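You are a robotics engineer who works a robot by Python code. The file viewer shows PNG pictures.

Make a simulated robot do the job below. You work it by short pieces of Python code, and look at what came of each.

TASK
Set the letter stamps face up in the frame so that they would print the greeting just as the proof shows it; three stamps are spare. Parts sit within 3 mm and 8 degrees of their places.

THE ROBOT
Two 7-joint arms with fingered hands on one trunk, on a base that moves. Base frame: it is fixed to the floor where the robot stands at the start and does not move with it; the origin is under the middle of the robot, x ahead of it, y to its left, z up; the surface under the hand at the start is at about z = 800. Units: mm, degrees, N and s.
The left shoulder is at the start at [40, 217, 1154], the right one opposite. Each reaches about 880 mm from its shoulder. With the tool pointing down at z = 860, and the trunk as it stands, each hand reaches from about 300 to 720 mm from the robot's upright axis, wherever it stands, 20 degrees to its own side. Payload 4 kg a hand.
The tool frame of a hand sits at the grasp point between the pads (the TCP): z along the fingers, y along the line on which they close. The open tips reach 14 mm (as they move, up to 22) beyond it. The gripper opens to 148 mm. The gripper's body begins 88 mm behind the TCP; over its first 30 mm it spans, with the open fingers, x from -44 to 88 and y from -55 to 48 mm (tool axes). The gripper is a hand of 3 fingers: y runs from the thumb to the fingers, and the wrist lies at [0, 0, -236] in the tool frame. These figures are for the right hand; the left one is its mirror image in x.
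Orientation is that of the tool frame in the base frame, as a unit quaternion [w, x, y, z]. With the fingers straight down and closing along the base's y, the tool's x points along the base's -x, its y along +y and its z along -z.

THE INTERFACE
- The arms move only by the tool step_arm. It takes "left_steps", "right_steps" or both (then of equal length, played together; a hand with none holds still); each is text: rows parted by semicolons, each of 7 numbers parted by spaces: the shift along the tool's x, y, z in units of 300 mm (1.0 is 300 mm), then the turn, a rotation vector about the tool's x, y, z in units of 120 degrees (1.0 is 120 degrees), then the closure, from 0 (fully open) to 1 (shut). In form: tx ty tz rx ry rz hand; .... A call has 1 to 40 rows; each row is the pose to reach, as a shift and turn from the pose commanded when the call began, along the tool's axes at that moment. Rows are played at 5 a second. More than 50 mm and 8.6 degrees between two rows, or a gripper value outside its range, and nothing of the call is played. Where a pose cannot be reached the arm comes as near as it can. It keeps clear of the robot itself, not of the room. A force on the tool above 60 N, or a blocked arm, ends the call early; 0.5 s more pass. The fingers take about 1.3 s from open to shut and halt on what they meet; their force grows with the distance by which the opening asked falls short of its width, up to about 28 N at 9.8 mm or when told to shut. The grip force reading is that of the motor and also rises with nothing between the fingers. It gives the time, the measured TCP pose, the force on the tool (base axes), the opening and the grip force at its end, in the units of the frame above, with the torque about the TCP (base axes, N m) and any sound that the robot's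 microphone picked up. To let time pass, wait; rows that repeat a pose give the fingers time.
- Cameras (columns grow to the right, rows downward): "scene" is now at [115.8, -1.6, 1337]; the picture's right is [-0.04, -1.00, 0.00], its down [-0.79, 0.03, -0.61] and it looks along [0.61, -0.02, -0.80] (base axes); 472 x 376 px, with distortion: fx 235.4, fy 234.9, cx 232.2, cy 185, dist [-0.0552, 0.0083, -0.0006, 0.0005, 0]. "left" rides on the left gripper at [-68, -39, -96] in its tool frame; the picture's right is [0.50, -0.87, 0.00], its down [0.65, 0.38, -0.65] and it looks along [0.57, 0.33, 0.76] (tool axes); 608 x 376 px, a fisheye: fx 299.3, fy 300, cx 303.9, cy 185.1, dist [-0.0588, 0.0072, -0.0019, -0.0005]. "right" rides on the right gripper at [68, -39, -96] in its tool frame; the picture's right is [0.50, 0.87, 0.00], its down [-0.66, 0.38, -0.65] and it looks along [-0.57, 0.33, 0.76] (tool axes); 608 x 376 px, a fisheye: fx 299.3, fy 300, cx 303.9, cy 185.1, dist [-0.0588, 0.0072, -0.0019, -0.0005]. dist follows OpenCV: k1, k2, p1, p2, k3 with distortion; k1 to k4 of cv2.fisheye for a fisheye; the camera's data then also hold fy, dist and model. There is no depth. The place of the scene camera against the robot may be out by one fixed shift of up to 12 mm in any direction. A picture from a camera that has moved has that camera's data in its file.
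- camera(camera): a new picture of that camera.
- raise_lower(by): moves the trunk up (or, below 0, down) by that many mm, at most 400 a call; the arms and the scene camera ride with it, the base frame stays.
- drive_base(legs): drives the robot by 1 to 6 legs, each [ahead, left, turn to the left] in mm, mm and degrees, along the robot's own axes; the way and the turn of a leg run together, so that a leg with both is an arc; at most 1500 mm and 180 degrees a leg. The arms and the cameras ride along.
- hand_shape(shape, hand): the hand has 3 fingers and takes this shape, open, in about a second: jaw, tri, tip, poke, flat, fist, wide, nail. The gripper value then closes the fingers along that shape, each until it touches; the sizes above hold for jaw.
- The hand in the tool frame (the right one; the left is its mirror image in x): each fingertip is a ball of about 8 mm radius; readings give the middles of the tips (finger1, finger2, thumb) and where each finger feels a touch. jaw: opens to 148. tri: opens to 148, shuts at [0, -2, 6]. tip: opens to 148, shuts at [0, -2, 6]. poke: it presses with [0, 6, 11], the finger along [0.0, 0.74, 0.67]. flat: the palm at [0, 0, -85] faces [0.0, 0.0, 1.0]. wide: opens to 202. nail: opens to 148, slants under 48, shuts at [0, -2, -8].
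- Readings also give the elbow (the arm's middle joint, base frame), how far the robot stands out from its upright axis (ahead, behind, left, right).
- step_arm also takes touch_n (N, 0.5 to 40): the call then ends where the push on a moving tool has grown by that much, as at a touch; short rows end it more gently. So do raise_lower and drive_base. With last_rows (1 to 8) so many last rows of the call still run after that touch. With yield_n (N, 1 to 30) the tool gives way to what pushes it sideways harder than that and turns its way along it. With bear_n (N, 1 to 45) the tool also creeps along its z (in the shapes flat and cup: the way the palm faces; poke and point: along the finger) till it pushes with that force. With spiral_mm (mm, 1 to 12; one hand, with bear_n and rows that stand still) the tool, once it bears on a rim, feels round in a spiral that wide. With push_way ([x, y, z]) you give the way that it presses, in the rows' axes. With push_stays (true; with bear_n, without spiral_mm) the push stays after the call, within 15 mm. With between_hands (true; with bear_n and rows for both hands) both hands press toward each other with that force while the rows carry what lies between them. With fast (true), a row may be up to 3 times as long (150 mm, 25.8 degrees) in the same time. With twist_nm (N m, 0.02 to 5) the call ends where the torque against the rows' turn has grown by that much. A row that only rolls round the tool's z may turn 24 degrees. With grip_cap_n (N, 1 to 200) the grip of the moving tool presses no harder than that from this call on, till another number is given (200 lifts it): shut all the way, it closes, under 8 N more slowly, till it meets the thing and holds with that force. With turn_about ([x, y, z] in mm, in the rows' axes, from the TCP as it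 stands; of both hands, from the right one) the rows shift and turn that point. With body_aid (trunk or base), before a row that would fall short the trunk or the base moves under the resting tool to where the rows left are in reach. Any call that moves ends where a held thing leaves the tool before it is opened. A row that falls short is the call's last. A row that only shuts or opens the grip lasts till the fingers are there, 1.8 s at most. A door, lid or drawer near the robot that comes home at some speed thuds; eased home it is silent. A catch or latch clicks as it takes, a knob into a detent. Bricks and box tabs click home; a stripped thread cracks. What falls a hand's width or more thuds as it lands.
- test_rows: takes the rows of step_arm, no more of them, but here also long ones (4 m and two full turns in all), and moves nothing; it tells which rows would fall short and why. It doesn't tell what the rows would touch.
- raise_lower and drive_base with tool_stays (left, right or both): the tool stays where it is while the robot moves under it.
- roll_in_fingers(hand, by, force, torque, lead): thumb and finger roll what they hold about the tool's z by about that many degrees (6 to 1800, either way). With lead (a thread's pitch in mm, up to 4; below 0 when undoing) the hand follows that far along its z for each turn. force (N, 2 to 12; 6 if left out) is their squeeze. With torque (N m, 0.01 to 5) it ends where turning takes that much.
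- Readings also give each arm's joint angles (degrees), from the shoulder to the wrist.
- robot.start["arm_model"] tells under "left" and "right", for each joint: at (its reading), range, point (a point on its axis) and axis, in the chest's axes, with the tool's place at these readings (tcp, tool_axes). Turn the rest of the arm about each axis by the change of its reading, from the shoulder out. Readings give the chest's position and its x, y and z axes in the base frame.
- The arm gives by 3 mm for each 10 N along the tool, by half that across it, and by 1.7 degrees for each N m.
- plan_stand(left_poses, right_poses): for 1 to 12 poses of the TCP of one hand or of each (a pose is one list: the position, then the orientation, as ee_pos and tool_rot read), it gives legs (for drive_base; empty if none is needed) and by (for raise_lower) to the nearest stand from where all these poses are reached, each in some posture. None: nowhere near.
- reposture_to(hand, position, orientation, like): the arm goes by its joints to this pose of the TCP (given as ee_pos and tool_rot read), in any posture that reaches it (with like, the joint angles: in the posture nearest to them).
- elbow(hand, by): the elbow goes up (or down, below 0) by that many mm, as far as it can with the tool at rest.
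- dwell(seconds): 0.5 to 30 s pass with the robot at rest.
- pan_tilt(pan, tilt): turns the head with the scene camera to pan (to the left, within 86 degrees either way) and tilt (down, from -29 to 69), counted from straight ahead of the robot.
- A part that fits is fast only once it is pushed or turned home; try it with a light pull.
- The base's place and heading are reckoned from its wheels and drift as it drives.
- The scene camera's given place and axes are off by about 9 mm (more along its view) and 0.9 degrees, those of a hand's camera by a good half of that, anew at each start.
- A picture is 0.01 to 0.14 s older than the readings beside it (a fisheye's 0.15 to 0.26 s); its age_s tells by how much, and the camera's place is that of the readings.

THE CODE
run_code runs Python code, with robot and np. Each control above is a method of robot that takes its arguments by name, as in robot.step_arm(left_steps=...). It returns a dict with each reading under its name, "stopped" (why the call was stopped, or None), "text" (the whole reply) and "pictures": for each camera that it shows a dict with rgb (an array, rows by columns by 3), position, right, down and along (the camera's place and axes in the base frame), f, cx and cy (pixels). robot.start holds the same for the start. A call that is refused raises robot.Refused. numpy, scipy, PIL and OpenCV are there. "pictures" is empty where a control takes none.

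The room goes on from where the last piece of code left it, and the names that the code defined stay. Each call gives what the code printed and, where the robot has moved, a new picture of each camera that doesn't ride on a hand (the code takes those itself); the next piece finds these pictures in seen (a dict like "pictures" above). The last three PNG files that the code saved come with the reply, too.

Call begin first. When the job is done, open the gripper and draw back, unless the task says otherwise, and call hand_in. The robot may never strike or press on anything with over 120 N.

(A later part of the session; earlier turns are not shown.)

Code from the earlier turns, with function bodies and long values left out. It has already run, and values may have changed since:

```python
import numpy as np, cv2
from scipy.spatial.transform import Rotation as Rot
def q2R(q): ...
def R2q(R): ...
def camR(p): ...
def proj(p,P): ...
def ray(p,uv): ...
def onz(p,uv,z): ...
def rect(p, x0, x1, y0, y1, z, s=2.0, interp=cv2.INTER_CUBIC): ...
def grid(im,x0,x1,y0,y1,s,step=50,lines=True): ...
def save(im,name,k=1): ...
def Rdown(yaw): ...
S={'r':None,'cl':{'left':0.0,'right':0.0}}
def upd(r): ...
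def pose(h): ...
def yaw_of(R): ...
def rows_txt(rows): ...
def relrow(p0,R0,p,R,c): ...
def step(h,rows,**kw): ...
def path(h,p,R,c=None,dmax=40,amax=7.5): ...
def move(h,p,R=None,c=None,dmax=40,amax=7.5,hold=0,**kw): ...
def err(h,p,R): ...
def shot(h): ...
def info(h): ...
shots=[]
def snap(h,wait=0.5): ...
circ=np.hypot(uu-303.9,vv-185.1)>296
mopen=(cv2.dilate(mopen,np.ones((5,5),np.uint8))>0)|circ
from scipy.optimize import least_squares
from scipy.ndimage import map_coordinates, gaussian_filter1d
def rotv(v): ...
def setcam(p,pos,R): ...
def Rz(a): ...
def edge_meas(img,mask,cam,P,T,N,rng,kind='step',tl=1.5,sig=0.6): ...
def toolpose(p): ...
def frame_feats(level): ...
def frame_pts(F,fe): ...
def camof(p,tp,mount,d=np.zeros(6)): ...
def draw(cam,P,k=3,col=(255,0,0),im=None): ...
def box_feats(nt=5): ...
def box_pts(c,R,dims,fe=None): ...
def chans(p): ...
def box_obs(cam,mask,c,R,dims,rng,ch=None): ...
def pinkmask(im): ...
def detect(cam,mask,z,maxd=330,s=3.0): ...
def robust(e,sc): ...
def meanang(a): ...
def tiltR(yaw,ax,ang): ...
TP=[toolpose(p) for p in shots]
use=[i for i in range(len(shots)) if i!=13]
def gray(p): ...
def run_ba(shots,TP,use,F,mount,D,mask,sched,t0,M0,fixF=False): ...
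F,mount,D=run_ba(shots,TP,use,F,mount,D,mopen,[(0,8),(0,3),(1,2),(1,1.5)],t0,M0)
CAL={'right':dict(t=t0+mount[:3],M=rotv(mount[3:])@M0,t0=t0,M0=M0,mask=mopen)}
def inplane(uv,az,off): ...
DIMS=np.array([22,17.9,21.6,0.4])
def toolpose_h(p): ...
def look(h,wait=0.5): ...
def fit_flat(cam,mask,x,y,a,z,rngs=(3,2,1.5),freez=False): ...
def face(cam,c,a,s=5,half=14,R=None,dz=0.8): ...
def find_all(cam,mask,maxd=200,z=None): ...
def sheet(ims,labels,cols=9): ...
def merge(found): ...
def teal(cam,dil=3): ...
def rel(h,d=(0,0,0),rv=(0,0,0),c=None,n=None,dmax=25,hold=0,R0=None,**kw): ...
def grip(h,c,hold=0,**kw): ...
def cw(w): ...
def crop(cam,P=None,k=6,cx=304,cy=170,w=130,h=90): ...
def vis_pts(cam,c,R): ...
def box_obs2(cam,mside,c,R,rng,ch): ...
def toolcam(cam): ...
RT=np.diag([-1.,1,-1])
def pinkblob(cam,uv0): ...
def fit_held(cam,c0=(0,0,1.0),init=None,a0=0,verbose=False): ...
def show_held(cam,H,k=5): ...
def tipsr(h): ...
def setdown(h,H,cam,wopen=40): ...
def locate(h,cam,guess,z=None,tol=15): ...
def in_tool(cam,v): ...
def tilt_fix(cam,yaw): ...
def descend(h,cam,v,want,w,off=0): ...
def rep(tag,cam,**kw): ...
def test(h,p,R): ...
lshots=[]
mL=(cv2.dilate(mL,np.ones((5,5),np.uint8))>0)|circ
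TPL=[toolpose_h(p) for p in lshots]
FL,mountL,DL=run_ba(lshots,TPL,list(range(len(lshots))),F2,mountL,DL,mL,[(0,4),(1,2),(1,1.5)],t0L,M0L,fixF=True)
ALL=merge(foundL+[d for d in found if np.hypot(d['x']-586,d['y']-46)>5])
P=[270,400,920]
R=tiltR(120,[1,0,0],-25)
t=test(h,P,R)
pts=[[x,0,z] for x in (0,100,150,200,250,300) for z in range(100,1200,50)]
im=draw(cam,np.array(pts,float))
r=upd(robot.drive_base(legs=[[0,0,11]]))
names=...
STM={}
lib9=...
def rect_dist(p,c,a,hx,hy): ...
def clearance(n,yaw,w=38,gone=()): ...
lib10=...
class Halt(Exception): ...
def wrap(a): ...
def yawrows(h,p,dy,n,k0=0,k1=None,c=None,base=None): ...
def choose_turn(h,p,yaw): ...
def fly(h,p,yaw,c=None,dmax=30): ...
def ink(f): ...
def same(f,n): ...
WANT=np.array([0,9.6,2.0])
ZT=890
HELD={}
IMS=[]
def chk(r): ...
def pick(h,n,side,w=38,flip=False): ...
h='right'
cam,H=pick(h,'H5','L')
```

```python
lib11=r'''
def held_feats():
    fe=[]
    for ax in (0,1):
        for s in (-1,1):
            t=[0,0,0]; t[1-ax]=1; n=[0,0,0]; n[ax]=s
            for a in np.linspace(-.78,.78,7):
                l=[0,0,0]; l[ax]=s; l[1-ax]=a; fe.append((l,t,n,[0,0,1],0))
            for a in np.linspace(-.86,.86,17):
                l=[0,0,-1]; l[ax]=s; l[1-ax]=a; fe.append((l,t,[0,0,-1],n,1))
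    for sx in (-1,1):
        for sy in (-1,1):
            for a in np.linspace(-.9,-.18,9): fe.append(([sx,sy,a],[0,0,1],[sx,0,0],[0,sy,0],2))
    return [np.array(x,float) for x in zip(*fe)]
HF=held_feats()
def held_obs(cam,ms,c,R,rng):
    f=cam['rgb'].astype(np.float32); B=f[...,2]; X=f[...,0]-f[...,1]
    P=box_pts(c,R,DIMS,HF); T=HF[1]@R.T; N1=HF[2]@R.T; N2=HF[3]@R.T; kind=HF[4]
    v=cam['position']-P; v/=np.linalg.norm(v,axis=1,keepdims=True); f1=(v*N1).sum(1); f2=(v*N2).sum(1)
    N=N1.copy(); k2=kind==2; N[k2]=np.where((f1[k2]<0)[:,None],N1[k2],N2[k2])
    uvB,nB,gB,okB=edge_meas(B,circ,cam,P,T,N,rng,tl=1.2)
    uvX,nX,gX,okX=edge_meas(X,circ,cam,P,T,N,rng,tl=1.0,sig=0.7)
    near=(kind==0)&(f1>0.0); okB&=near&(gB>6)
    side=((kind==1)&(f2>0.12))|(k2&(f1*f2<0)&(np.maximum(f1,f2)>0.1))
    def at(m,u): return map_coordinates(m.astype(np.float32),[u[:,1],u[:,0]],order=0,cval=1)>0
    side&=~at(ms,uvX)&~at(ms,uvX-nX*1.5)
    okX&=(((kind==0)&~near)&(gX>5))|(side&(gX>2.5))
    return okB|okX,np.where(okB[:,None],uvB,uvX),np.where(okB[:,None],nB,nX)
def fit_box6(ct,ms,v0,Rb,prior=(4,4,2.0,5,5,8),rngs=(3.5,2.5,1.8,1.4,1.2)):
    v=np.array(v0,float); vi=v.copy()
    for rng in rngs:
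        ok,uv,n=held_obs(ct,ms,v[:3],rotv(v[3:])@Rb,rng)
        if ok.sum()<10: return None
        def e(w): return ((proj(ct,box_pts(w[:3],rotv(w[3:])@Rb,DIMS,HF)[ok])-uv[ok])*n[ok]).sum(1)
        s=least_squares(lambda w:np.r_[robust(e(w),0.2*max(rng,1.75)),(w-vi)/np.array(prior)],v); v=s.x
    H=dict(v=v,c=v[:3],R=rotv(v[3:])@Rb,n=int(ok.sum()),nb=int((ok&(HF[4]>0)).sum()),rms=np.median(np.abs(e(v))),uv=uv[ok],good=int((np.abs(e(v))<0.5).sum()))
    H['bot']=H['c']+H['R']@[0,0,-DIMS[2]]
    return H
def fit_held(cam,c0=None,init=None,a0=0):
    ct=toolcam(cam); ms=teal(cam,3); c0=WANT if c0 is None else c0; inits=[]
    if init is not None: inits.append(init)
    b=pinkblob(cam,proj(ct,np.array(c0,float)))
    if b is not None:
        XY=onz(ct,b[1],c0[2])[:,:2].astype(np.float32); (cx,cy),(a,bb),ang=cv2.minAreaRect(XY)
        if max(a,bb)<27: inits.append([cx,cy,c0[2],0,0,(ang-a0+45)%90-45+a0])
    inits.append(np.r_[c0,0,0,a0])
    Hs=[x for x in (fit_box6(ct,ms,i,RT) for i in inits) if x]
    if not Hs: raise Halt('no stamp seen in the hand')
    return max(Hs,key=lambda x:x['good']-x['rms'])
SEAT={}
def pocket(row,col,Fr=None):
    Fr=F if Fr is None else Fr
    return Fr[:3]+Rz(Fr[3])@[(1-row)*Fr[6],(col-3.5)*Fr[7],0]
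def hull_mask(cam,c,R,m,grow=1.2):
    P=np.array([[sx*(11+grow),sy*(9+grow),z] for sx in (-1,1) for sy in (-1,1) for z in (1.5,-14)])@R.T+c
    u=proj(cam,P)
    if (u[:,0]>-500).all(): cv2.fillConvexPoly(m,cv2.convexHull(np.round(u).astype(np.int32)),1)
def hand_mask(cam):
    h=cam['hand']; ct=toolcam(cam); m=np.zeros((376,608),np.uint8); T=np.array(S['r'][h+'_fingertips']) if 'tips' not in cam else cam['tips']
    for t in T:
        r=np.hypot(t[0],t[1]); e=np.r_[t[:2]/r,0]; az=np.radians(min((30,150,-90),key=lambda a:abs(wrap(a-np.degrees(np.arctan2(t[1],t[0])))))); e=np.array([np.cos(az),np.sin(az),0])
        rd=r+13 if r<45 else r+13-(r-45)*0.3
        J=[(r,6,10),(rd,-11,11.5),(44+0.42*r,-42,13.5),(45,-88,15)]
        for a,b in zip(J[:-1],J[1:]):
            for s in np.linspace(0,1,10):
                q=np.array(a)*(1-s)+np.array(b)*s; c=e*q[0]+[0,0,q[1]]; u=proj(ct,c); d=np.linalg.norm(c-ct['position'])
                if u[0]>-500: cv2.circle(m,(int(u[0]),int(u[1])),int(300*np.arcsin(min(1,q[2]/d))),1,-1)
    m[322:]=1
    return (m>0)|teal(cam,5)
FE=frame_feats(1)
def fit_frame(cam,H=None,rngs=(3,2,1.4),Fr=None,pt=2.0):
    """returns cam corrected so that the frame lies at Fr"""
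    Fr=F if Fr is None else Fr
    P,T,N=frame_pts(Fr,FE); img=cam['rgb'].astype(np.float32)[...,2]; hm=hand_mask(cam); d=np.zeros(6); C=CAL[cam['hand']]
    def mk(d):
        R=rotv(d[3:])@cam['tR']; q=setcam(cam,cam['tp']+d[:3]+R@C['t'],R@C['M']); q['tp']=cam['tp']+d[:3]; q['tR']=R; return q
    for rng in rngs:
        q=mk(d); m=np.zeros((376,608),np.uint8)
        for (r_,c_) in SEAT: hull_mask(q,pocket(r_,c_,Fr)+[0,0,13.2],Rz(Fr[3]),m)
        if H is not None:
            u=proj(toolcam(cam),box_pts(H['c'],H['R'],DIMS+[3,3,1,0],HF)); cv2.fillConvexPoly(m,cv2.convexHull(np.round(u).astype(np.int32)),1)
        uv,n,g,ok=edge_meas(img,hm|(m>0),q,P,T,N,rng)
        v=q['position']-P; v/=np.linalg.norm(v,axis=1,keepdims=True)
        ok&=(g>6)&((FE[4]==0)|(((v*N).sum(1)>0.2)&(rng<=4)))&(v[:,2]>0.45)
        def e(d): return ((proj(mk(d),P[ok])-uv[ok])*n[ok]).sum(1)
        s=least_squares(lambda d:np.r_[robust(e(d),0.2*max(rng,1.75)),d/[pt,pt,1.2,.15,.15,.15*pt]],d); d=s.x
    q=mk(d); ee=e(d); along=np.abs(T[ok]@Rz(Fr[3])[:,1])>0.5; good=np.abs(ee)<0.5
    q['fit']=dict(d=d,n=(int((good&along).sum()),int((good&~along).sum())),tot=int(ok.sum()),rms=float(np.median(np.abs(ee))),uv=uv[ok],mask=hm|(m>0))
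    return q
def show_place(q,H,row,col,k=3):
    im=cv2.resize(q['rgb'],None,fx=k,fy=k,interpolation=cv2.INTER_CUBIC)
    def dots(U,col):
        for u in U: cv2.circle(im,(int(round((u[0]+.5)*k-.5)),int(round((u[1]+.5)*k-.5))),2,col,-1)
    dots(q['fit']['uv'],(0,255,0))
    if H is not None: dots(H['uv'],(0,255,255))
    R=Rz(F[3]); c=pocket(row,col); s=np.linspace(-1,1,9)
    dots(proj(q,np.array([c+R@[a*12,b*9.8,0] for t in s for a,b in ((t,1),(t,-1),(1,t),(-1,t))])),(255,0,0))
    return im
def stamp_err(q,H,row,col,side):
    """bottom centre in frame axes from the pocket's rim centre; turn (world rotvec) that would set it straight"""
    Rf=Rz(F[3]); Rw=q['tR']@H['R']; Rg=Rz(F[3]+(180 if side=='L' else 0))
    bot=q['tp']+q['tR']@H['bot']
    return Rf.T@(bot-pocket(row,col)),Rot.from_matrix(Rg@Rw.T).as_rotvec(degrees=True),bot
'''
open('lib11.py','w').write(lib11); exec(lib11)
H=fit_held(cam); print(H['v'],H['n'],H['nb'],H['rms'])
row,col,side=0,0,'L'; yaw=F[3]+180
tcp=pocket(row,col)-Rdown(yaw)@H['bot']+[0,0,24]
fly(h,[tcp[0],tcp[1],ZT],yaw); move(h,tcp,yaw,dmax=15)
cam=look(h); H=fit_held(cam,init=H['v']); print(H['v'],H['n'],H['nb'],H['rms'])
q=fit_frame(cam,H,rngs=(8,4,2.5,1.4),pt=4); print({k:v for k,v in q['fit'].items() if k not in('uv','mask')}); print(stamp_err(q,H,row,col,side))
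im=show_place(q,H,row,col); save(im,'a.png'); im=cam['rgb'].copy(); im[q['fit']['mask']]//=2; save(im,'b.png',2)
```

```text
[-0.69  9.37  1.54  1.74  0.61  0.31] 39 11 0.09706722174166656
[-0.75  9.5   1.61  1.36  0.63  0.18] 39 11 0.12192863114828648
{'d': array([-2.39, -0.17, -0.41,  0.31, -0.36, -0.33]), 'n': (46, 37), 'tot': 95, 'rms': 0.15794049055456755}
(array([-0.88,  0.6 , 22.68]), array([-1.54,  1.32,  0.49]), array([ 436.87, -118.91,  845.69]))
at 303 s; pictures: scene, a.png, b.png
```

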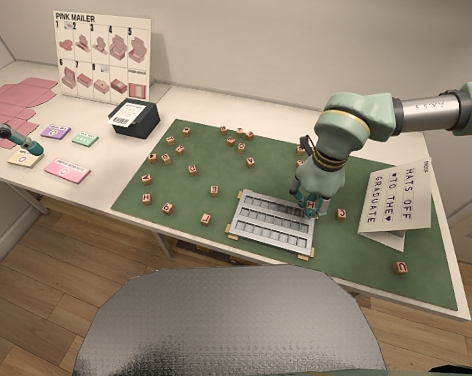

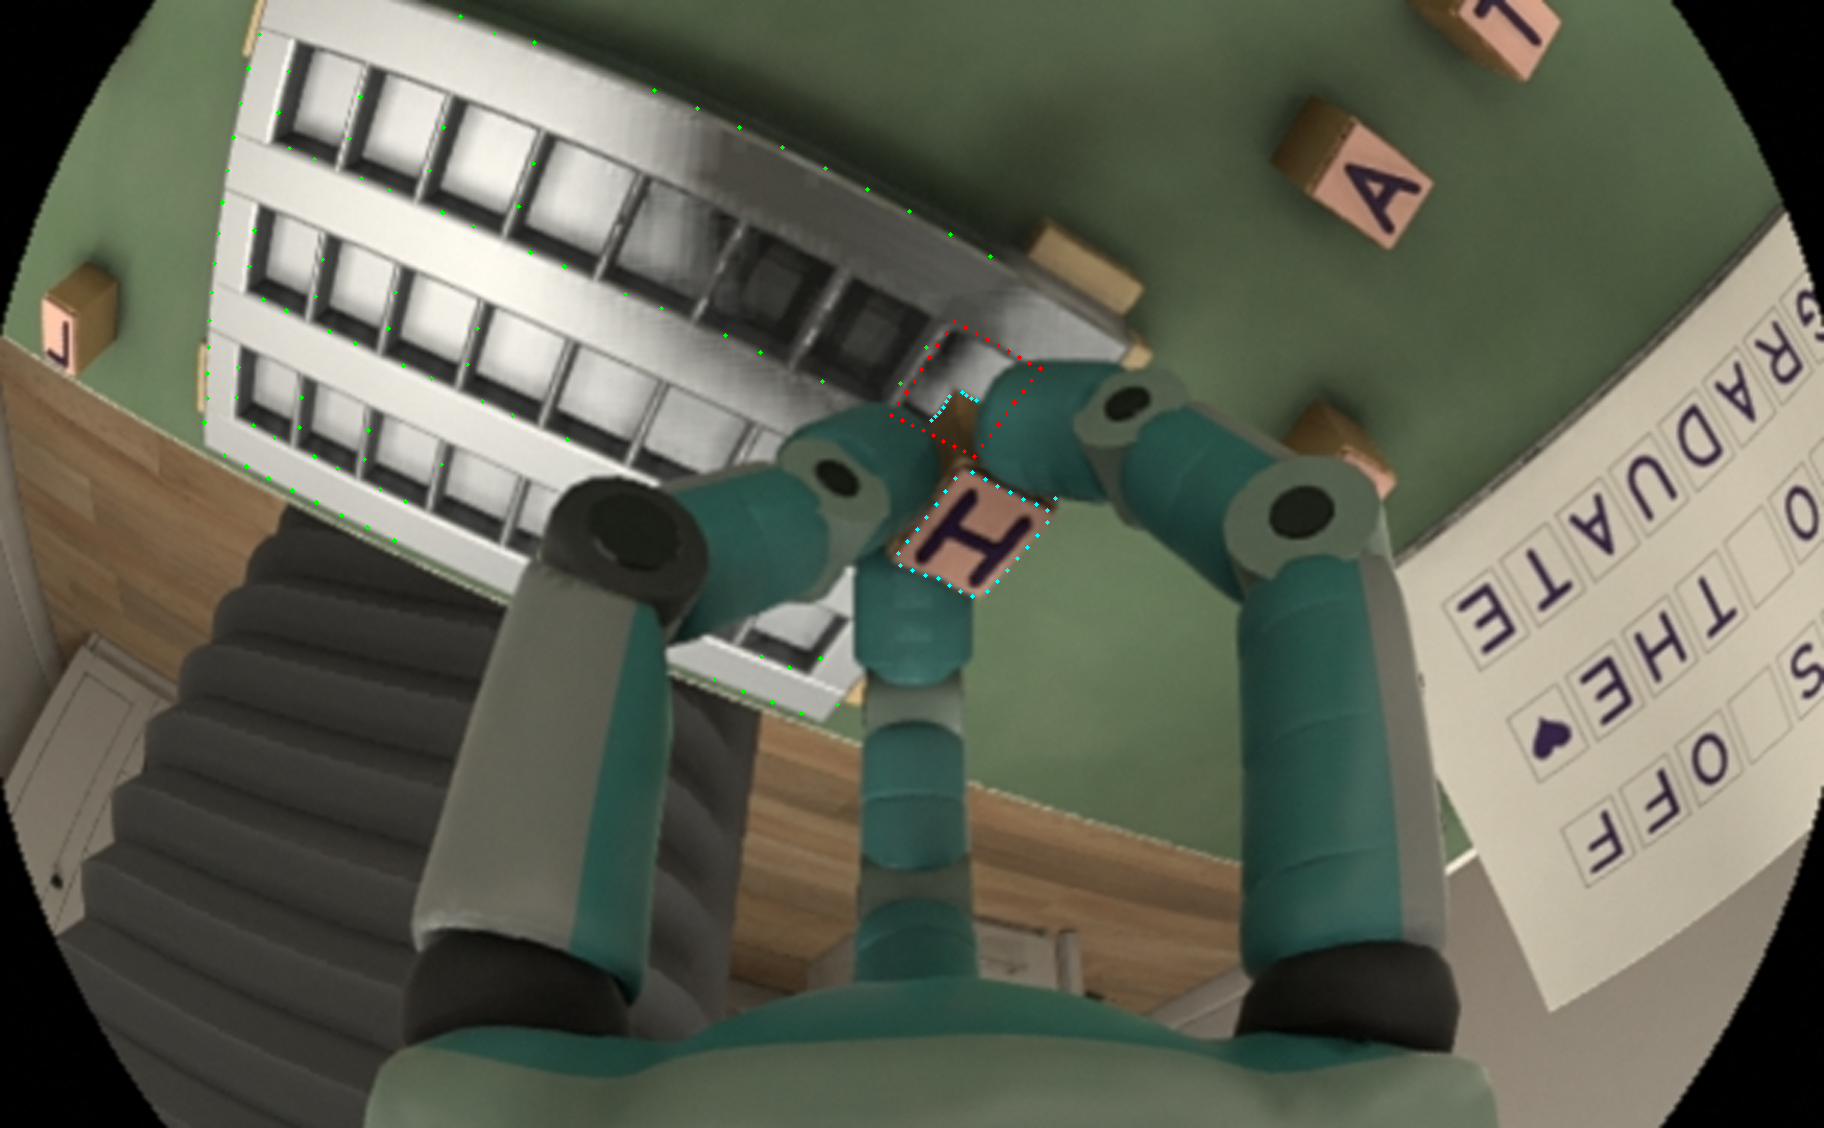

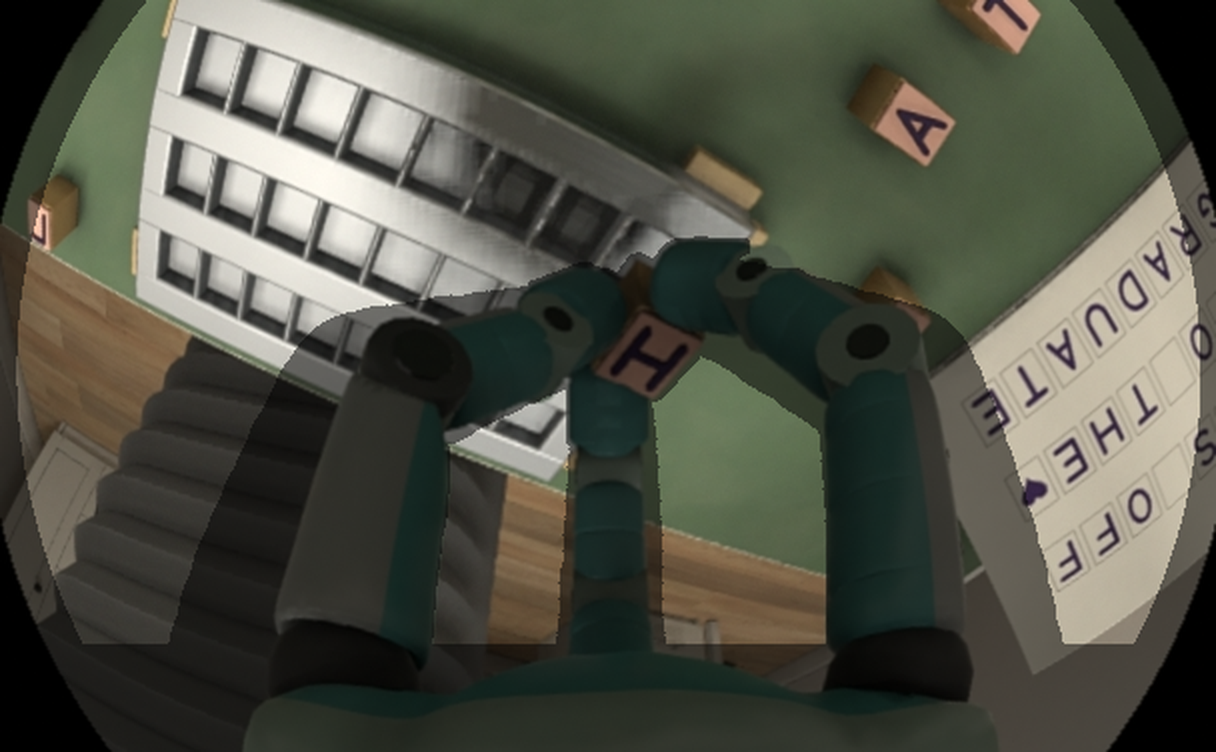

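```python
def topview(q,z=None,s=6,xr=(-75,75),yr=(-110,110),lines=True):
    z=F[2] if z is None else z
    xs=xr[1]-np.arange(int((xr[1]-xr[0])*s))/s; ys=yr[1]-np.arange(int((yr[1]-yr[0])*s))/s
    X,Y=np.meshgrid(xs,ys,indexing='ij'); P=np.stack([X,Y,0*X],-1)@Rz(F[3]).T+[F[0],F[1],z]
    uv=proj(q,P).astype(np.float32); im=cv2.remap(q['rgb'],uv[...,0],uv[...,1],cv2.INTER_CUBIC)
    def box(x,y,a,b): cv2.rectangle(im,(int(round((yr[1]-y-b)*s)),int(round((xr[1]-x-a)*s))),(int(round((yr[1]-y+b)*s)),int(round((xr[1]-x+a)*s))),(255,0,0),1)
    if lines:
        box(0,0,F[4]/2,F[5]/2)
        for r_ in range(3):
            for c_ in range(8): box((1-r_)*F[6],(c_-3.5)*F[7],F[8]/2,F[9]/2)
    return im
save(topview(q,s=7),'a.png')
for kw in (dict(rngs=(3,2,1.4),pt=2),dict(rngs=(5,3,2,1.4,1.4),pt=4)):
    q2=fit_frame(q,H,**kw); print({k:v for k,v in q2['fit'].items() if k not in('uv','mask')}); print(stamp_err(q2,H,row,col,side))
print(S['r']['robot x, y, heading'],S['r']['chest axes'])
```

```text
{'d': array([-0.09, -0.1 ,  0.01,  0.05, -0.07, -0.03]), 'n': (46, 37), 'tot': 94, 'rms': 0.14887853380129523}
(array([-0.93,  0.5 , 22.67]), array([-1.59,  1.39,  0.53]), array([ 436.8 , -118.99,  845.68]))
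{'d': array([-0.09, -0.1 ,  0.01,  0.05, -0.07, -0.03]), 'n': (46, 37), 'tot': 94, 'rms': 0.14846968113492254}
(array([-0.94,  0.5 , 22.67]), array([-1.59,  1.39,  0.53]), array([ 436.8 , -118.99,  845.68]))
[0.3, -2.4, 10.6] [[0.9818, 0.1897, -0.0038], [-0.1897, 0.9818, -0.0008], [0.0036, 0.0015, 1.0]]
at 303 s; pictures: a.png
```

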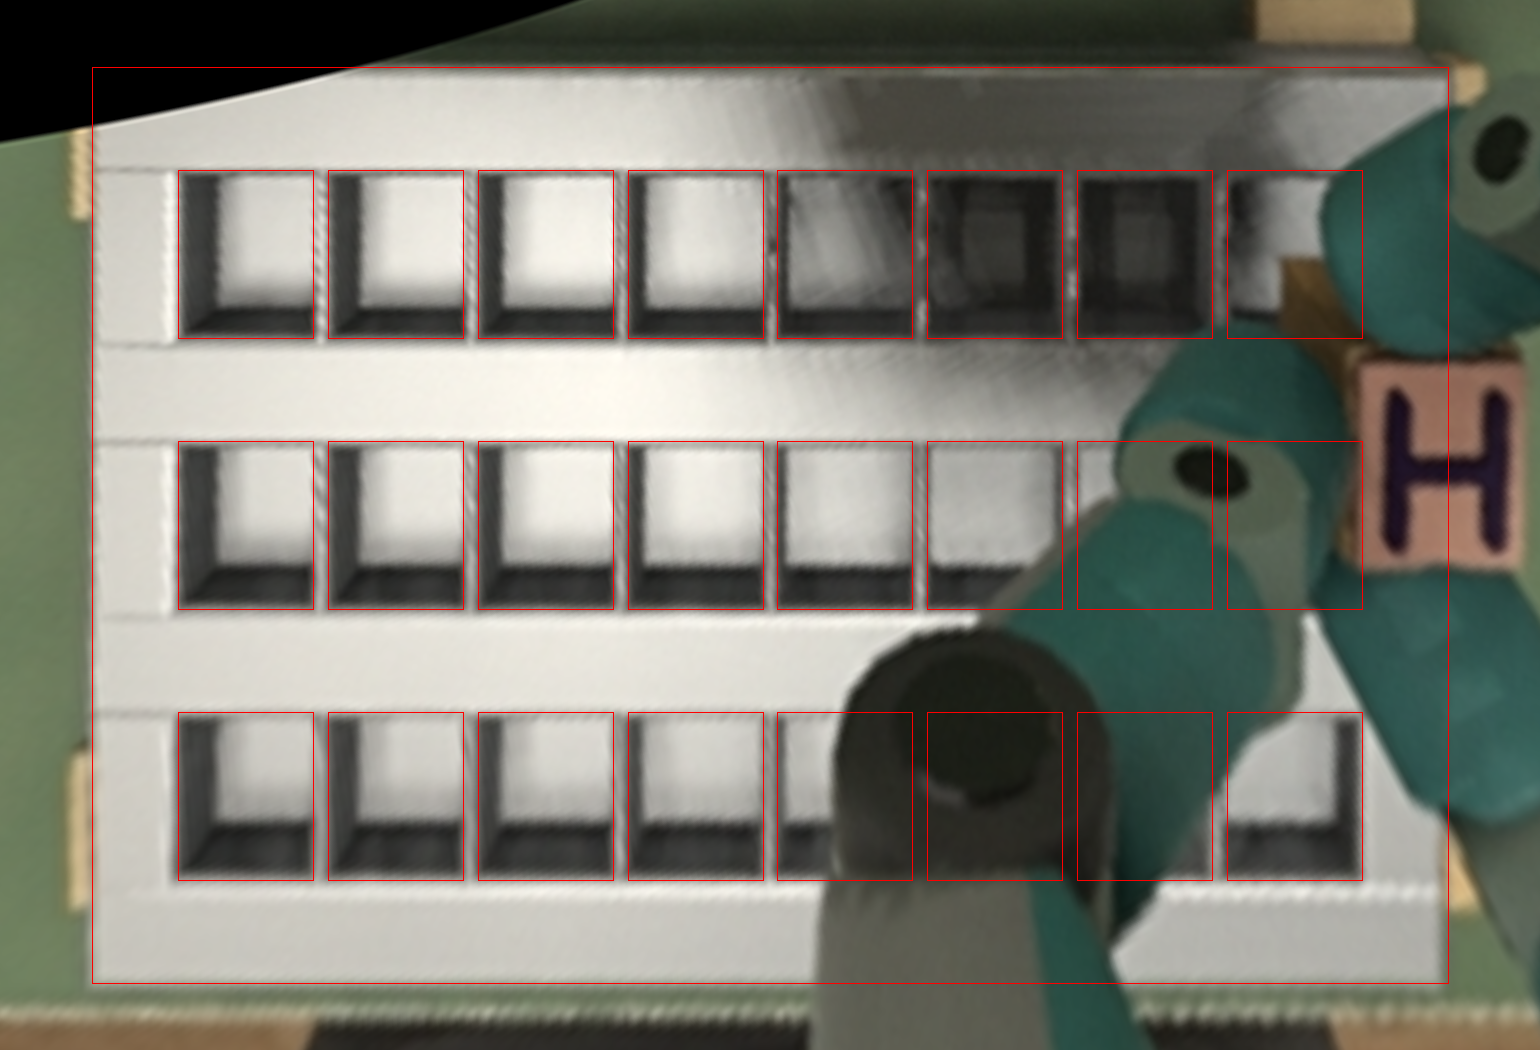

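```python
def frame_pts2(Fr,G,fe,cpos):
    # G: rim drop of far walls, inset of near outer edges, drop of far outer edges, inset of near rims
    P,T,N=frame_pts(Fr,fe); facing=((cpos-P)*N).sum(1)>0; inner=fe[4]>0; P=P.copy()
    P[inner&facing,2]-=G[0]; k=~inner&facing; P[k]-=N[k]*G[1]; P[~inner&~facing,2]-=G[2]
    return P,T,N
fe=FE; views=[('right',shots[i],TP[i],D[i].copy(),mopen) for i in use]+[('left',lshots[i],TPL[i],DL[i].copy(),mL) for i in range(len(lshots))]
def cam2(hh,p,tp,m,d):
    C=CAL[hh]; R=rotv(d[3:])@tp[1]; return setcam(p,tp[0]+d[:3]+R@(C['t0']+m[:3]),R@rotv(m[3:])@C['M0'])
x=np.r_[F,0.5,0.3,0.3,mount,mountL,FL[:4]-F[:4],np.concatenate([v[3] for v in views])]
from scipy.sparse import lil_matrix
def unpack(x,j):
    hh=views[j][0]; Fr=x[:10].copy()
    if hh=='left': Fr[:4]+=x[25:29]
    return Fr,x[10:13],cam2(hh,views[j][1],views[j][2],x[13:19] if hh=='right' else x[19:25],x[29+6*j:35+6*j])
for rng in (1.8,1.5):
    obs=[]
    for j,vw in enumerate(views):
        Fr,G,c=unpack(x,j); P,T,N=frame_pts2(Fr,G,fe,c['position']); uv,n,g,ok=edge_meas(gray(vw[1]),vw[4],c,P,T,N,rng)
        v_=c['position']-P; v_/=np.linalg.norm(v_,axis=1,keepdims=True); fn=(v_*N).sum(1)
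        ok&=(g>8)&(((fe[4]==0)&(np.abs(fn)>0.08))|(fn>0.2)); obs.append((ok,uv[ok],n[ok]))
    def res(x):
        out=[]
        for j in range(len(views)):
            Fr,G,c=unpack(x,j); ok,uv,n=obs[j]; P=frame_pts2(Fr,G,fe,c['position'])[0]
            out.append(robust(((proj(c,P[ok])-uv)*n).sum(1),0.3)*0.5); out.append(x[29+6*j:35+6*j]/[.6,.6,.6,.08,.08,.08])
        out.append(x[25:29]/[1,1,.5,.2]); return np.concatenate(out)
    r0=res(x); Sp=lil_matrix((len(r0),len(x))); k=0
    for j in range(len(views)):
        m=obs[j][0].sum()+6; Sp[k:k+m,:29]=1; Sp[k:k+m,29+6*j:35+6*j]=1; k+=m
    Sp[k:,25:29]=1
    s=least_squares(res,x,jac_sparsity=Sp,max_nfev=40,x_scale='jac'); x=s.x
    print('cost %.1f -> %.1f'%(0.5*r0@r0,s.cost),'F',x[:10],'G',x[10:13],'\n mR',x[13:19],'mL',x[19:25],'dL',x[25:29])
xba=x
```

```text
cost 777.7 -> 389.3 F [411.29 -39.53 823.12  -9.08 130.15 192.74  38.81  21.45  24.71  20.06] G [ 0.25 -0.23 -1.27] 
 mR [  3.83  -4.78 -11.22   0.14  -0.01  -0.6 ] mL [-1.72  0.28 -5.21 -0.25  0.49 -0.41] dL [ 0.71 -0.38  0.03  0.01]
cost 395.1 -> 394.8 F [411.29 -39.53 823.13  -9.08 130.16 192.75  38.81  21.45  24.71  20.06] G [ 0.25 -0.23 -1.25] 
 mR [  3.82  -4.78 -11.22   0.14  -0.    -0.61] mL [-1.73  0.29 -5.2  -0.25  0.49 -0.42] dL [ 0.71 -0.38  0.03  0.01]
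at 303 s; pictures: none, as the robot has not moved
```

```python
x=np.r_[xba,0.2]
for rng in (1.5,):
    def res(x):
        out=[]
        for j in range(len(views)):
            Fr,G,c=unpack(x,j); ok,uv,n=obs[j]; P=frame_pts2(Fr,G,fe,c['position'])[0]
            out.append(robust(((proj(c,P[ok])-uv)*n).sum(1)+x[-1],0.3)*0.5); out.append(x[29+6*j:35+6*j]/[.6,.6,.6,.08,.08,.08])
        out.append(x[25:29]/[1,1,.5,.2]); return np.concatenate(out)
    r0=res(x); Sp=lil_matrix((len(r0),len(x))); k=0
    for j in range(len(views)):
        m=obs[j][0].sum()+6; Sp[k:k+m,:29]=1; Sp[k:k+m,-1]=1; Sp[k:k+m,29+6*j:35+6*j]=1; k+=m
    Sp[k:,25:29]=1
    s=least_squares(res,x,jac_sparsity=Sp,max_nfev=60,x_scale='jac'); x=s.x
    print('cost %.1f'%s.cost,'F',x[:10],'G',x[10:13],'px',x[-1],'\n mR',x[13:19],'mL',x[19:25],'dL',x[25:29])
F=x[:10].copy(); GB=x[10:13].copy(); PXB=x[-1]
for hh,m in (('right',x[13:19]),('left',x[19:25])): CAL[hh].update(t=CAL[hh]['t0']+m[:3],M=rotv(m[3:])@CAL[hh]['M0'])
lib11=lib11.replace("P,T,N=frame_pts(Fr,FE); img","P,T,N=frame_pts2(Fr,GB,FE,cam['position']); img").replace("def e(d): return ((proj(mk(d),P[ok])-uv[ok])*n[ok]).sum(1)","def e(d): return ((proj(mk(d),P[ok])-uv[ok])*n[ok]).sum(1)+PXB").replace("J=[(r,6,10),(rd,-11,11.5),(44+0.42*r,-42,13.5),(45,-88,15)]","J=[(r,6,10),(rd,-11,12.5),(42+0.42*r,-42,13),(36,-80,13)]")
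exec(lib11)
cam=look(h); H=fit_held(cam,init=H['v']); print(H['v'],H['n'],H['nb'],H['rms'])
q=fit_frame(cam,H,rngs=(8,4,2.5,1.4),pt=4); print({k:v for k,v in q['fit'].items() if k not in('uv','mask')}); print(stamp_err(q,H,row,col,side))
save(topview(q,s=7),'a.png')
```

```text
cost 392.6 F [411.31 -39.54 823.19  -9.08 129.83 192.37  38.78  21.44  24.93  20.29] G [ 0.19 -0.22 -1.13] px 0.1900656373520865 
 mR [  3.76  -4.73 -11.16   0.15   0.    -0.61] mL [-1.66  0.33 -5.13 -0.25  0.48 -0.43] dL [ 0.7  -0.36  0.04  0.02]
[-0.85  9.62  1.3   1.34  0.58  0.11] 39 11 0.11258812120767267
{'d': array([-0.27, -0.1 ,  0.63,  0.14, -0.01, -0.03]), 'n': (43, 37), 'tot': 91, 'rms': 0.11944764299730404}
(array([ 0.81,  0.92, 24.02]), array([-1.38,  0.92,  0.1 ]), array([ 438.71, -118.98,  847.21]))
at 304 s; pictures: scene, a.png
```

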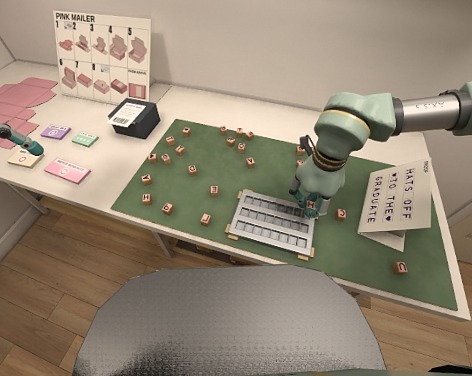

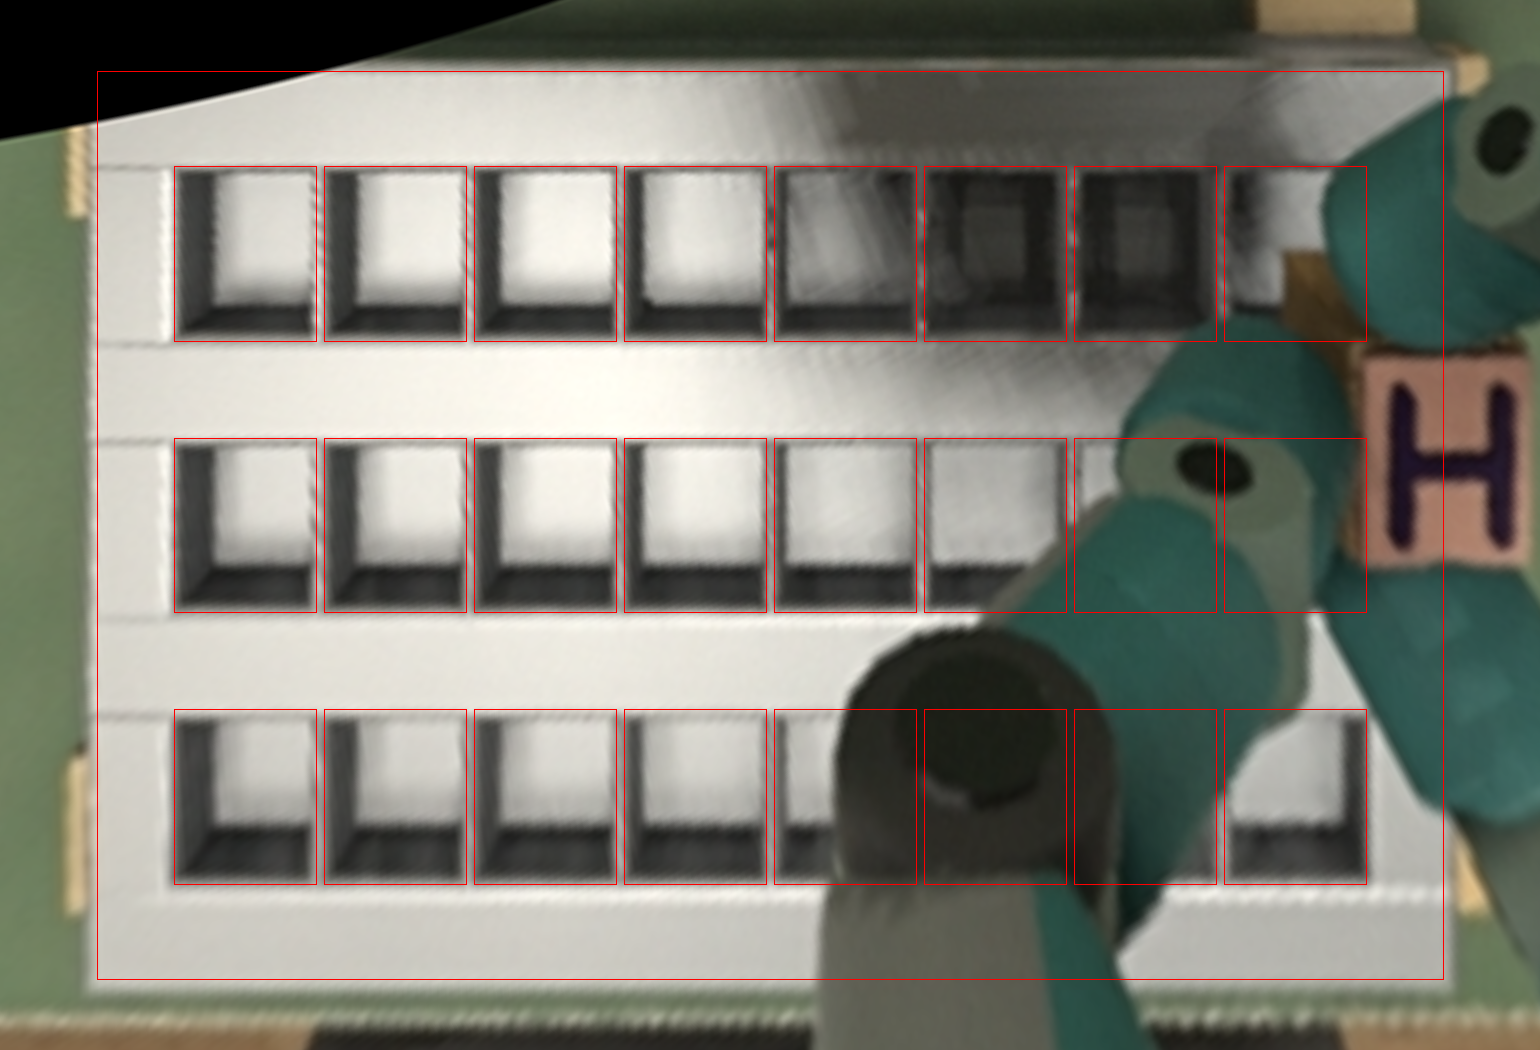

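```python
ZR=1.1  # top of the frame above F[2]
lib12=r'''
def measure(h,row,col,wide=False):
    G=HELD[h]; cam=look(h); H=fit_held(cam,init=G['H']['v']); G['H']=H
    q=fit_frame(cam,H,rngs=(8,4,2.5,1.4),pt=4) if wide else fit_frame(cam,H,rngs=(4,2.5,1.8,1.4))
    e,rv,bot=stamp_err(q,H,row,col,G['side']); e[2]-=ZR; f=q['fit']
    print('   err',e,'turn',rv,'| held',H['v'],H['nb'],'| frame',f['d'],f['n'],f['tot'],'%.2f'%f['rms'])
    return q,H,e,rv
def correct(h,q,H,e,rv,z,bias=(0,0),gain=1.0,**kw):
    lever=q['tR']@H['bot']; d=Rz(F[3])@(np.array([bias[0],bias[1],z])-e)*np.array([gain,gain,1])-(rotv(rv)@lever-lever)
    return rel(h,d,rv,R0=q['tR'],**kw)
'''
open('lib12.py','w').write(lib12); exec(lib12)
save(topview(q,z=F[2]+ZR,s=7),'b.png')
q,H,e,rv=measure(h,row,col); correct(h,q,H,e,rv,10,dmax=5)
q,H,e,rv=measure(h,row,col); correct(h,q,H,e,rv*0.5,2.5,dmax=3)
q,H,e,rv=measure(h,row,col); correct(h,q,H,e,rv*0,2.5,dmax=3)
q,H,e,rv=measure(h,row,col)
save(show_place(q,H,row,col,k=8)[60*8:230*8,220*8:420*8],'a.png')
```

```text
err [ 0.87  1.04 22.89] turn [-1.58  0.9   0.29] | held [-0.77  9.58  1.21  1.51  0.55  0.31] 12 | frame [-0.28 -0.1   0.51  0.18  0.01  0.03] (43, 39) 89 0.11
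   err [-2.88  0.37  9.13] turn [-1.86 -1.01  2.21] | held [-0.41  9.55  0.96  2.53 -0.94  1.82] 12 | frame [-1.6  -0.06 -1.49  0.31 -0.3  -0.33] (47, 31) 94 0.21
   err [ 0.74 -0.17  3.56] turn [ 1.04  0.   -0.79] | held [-0.4   9.44  1.    1.09 -0.41  0.03] 10 | frame [-1.52  0.11  0.03  0.19 -0.4  -0.39] (46, 32) 96 0.19
   err [-0.02 -0.81  2.51] turn [ 1.39  1.06 -0.25] | held [-0.62  9.57  0.84  0.92  0.73  0.58] 10 | frame [-2.1   1.07 -0.56  0.22 -0.31 -0.32] (46, 30) 92 0.15
at 308 s; pictures: scene, b.png, a.png
```

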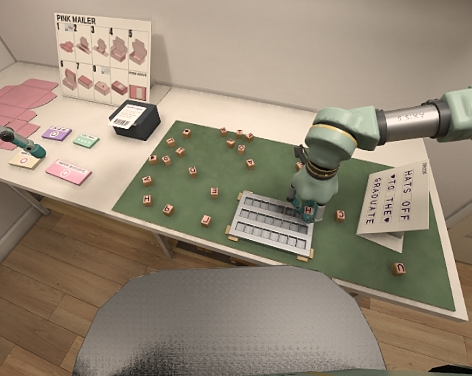

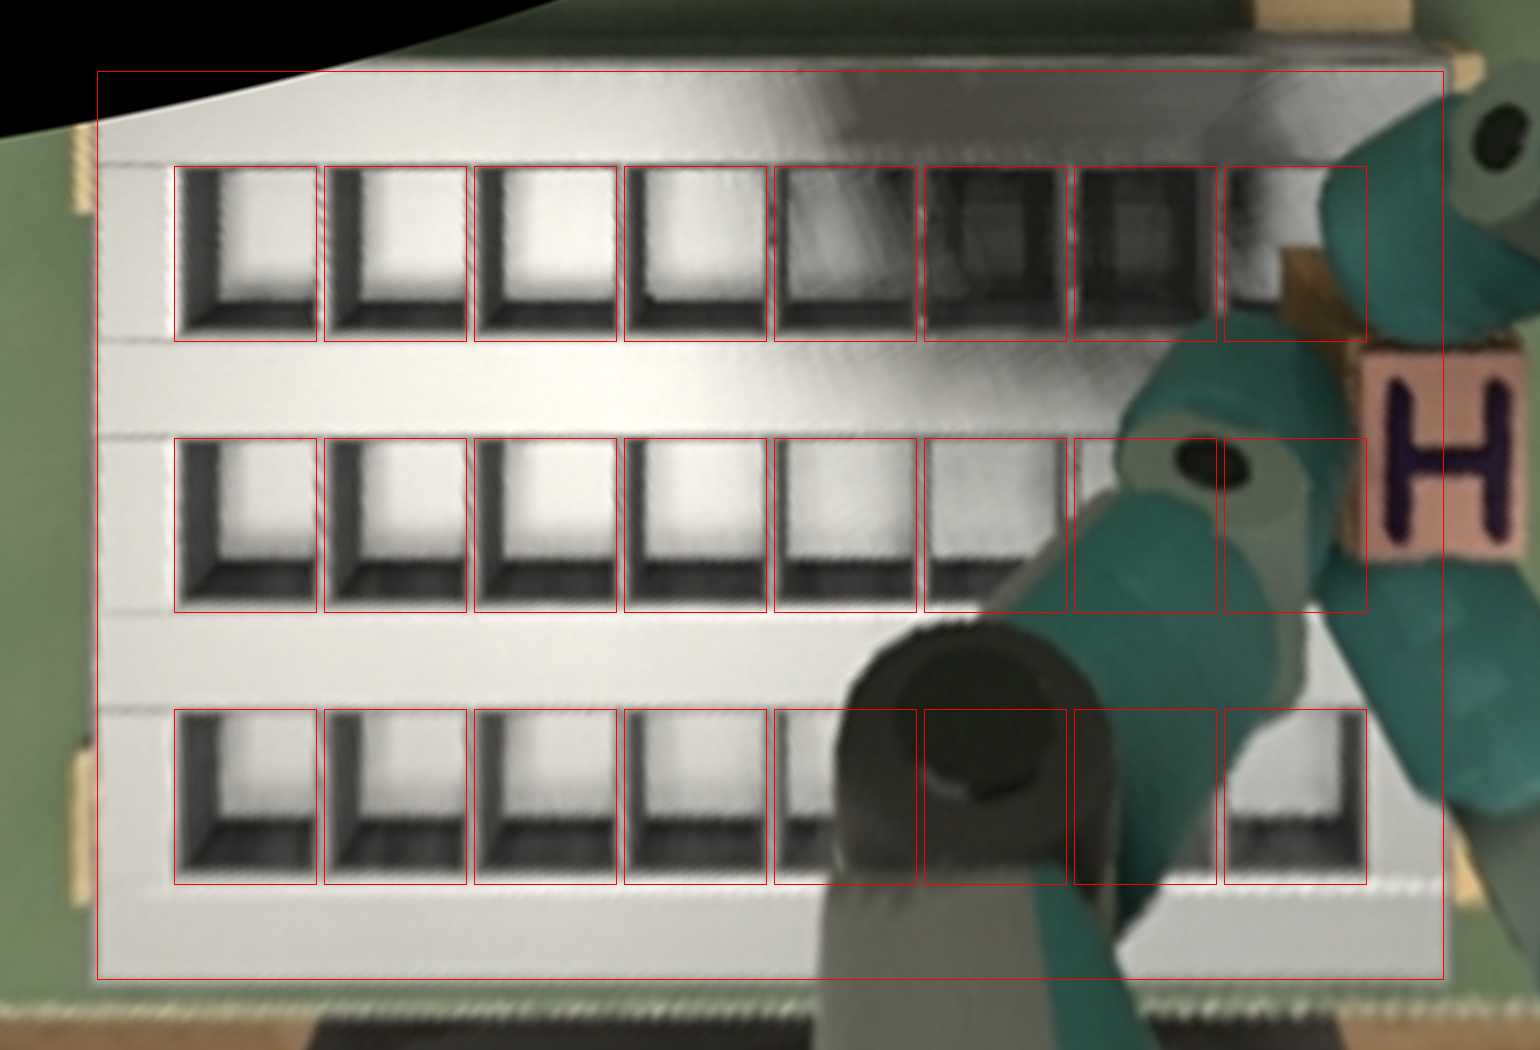

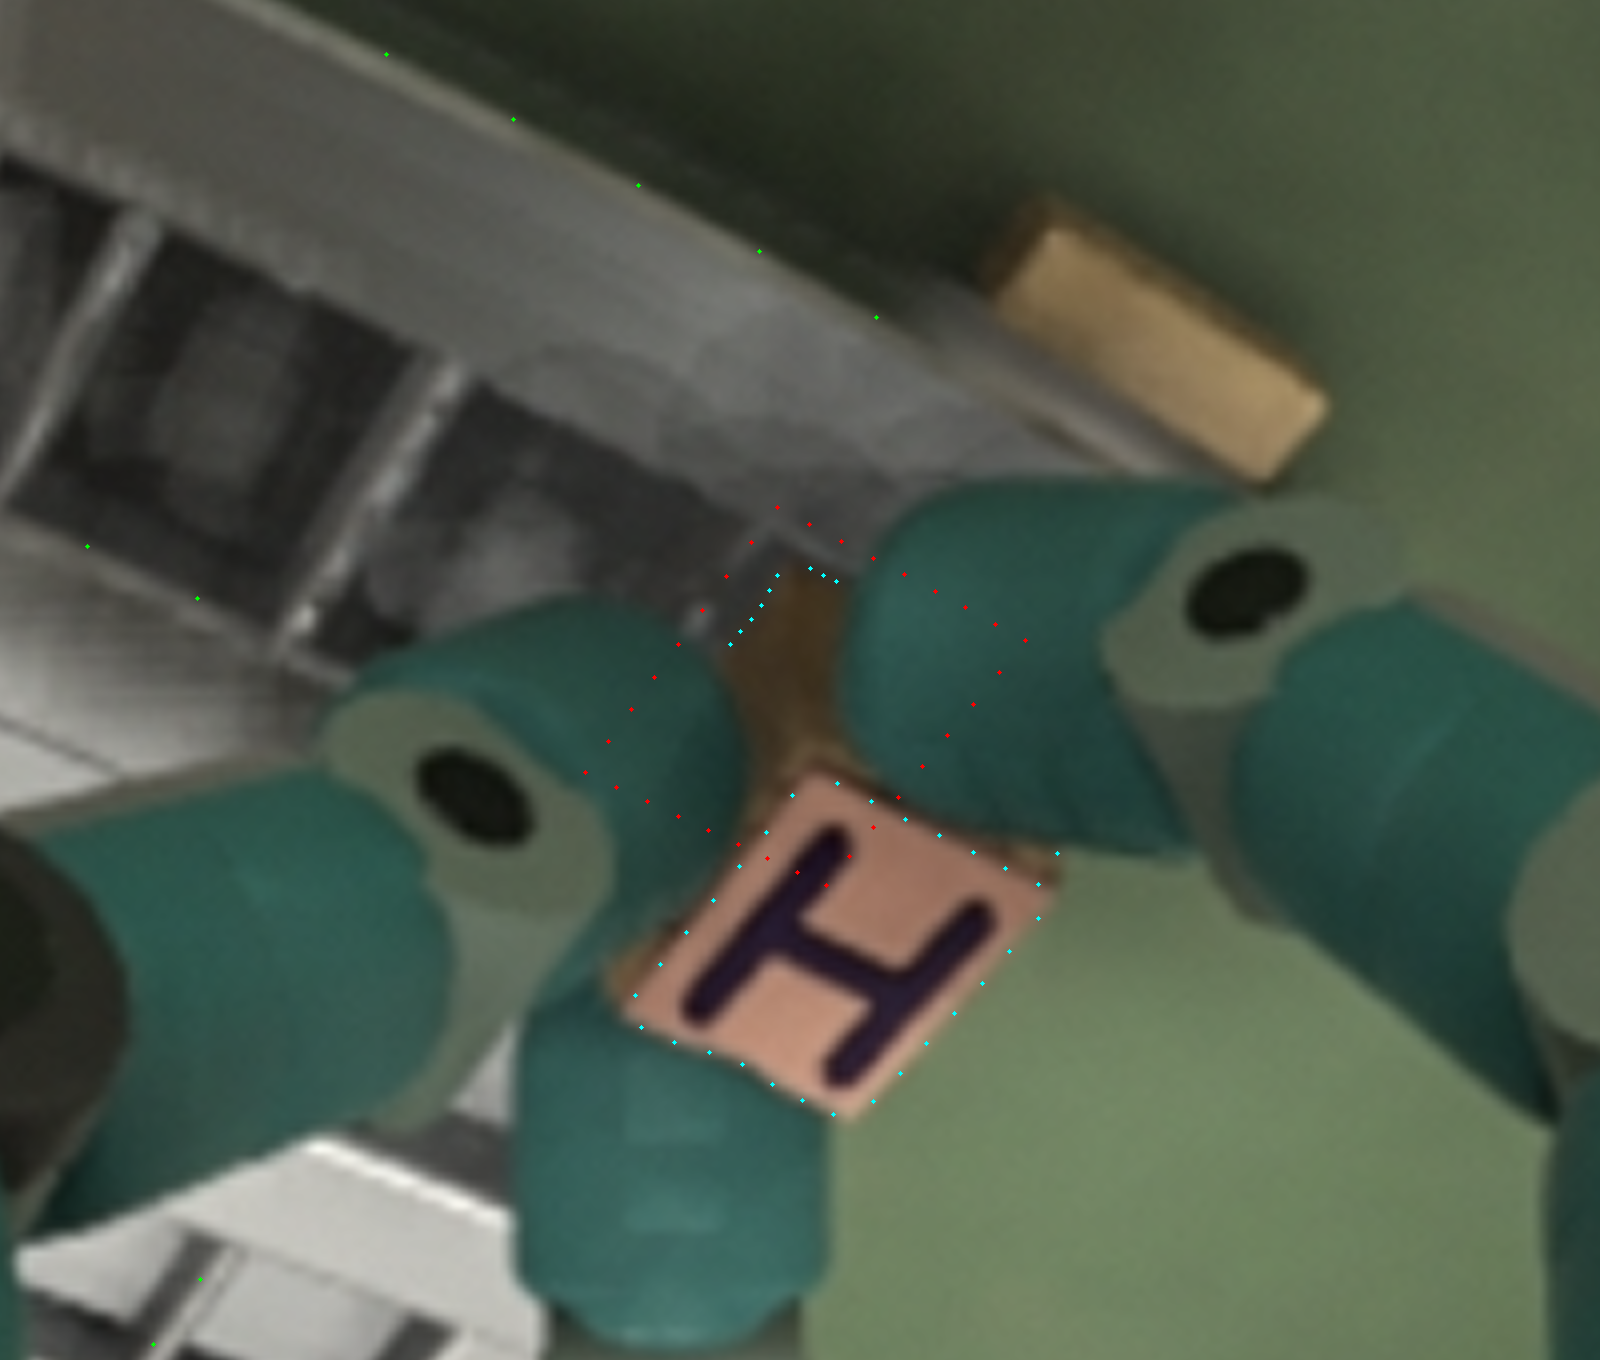

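```python
camx=look(h); qx=fit_frame(camx,H,rngs=(4,2.5,1.8,1.4)); print(qx['fit']['d'])
def resid_view(q,k=3):
    P,T,N=frame_pts2(F,GB,FE,q['position']); uv,n,g,ok=edge_meas(q['rgb'].astype(np.float32)[...,2],qx['fit']['mask'],q,P,T,N,2.5)
    v=q['position']-P; v/=np.linalg.norm(v,axis=1,keepdims=True); ok&=(g>6)&((FE[4]==0)|((v*N).sum(1)>0.2))
    im=cv2.resize(q['rgb'],None,fx=k,fy=k,interpolation=cv2.INTER_CUBIC); u0=proj(q,P); e=((u0-uv)*n).sum(1)+PXB
    for a,b,ee in zip(uv[ok],n[ok],e[ok]):
        p1=(a+.5)*k; p2=p1-b*ee*30; cv2.circle(im,tuple(p1.astype(int)),2,(0,255,0),-1); cv2.line(im,tuple(p1.astype(int)),tuple(p2.astype(int)),(255,0,0),2)
    return im
save(resid_view(qx),'a.png'); save(topview(qx,z=F[2]+ZR,s=7),'b.png')
```

```text
[-2.04  1.07 -0.49  0.22 -0.32 -0.34]
at 309 s; pictures: scene, a.png, b.png
```

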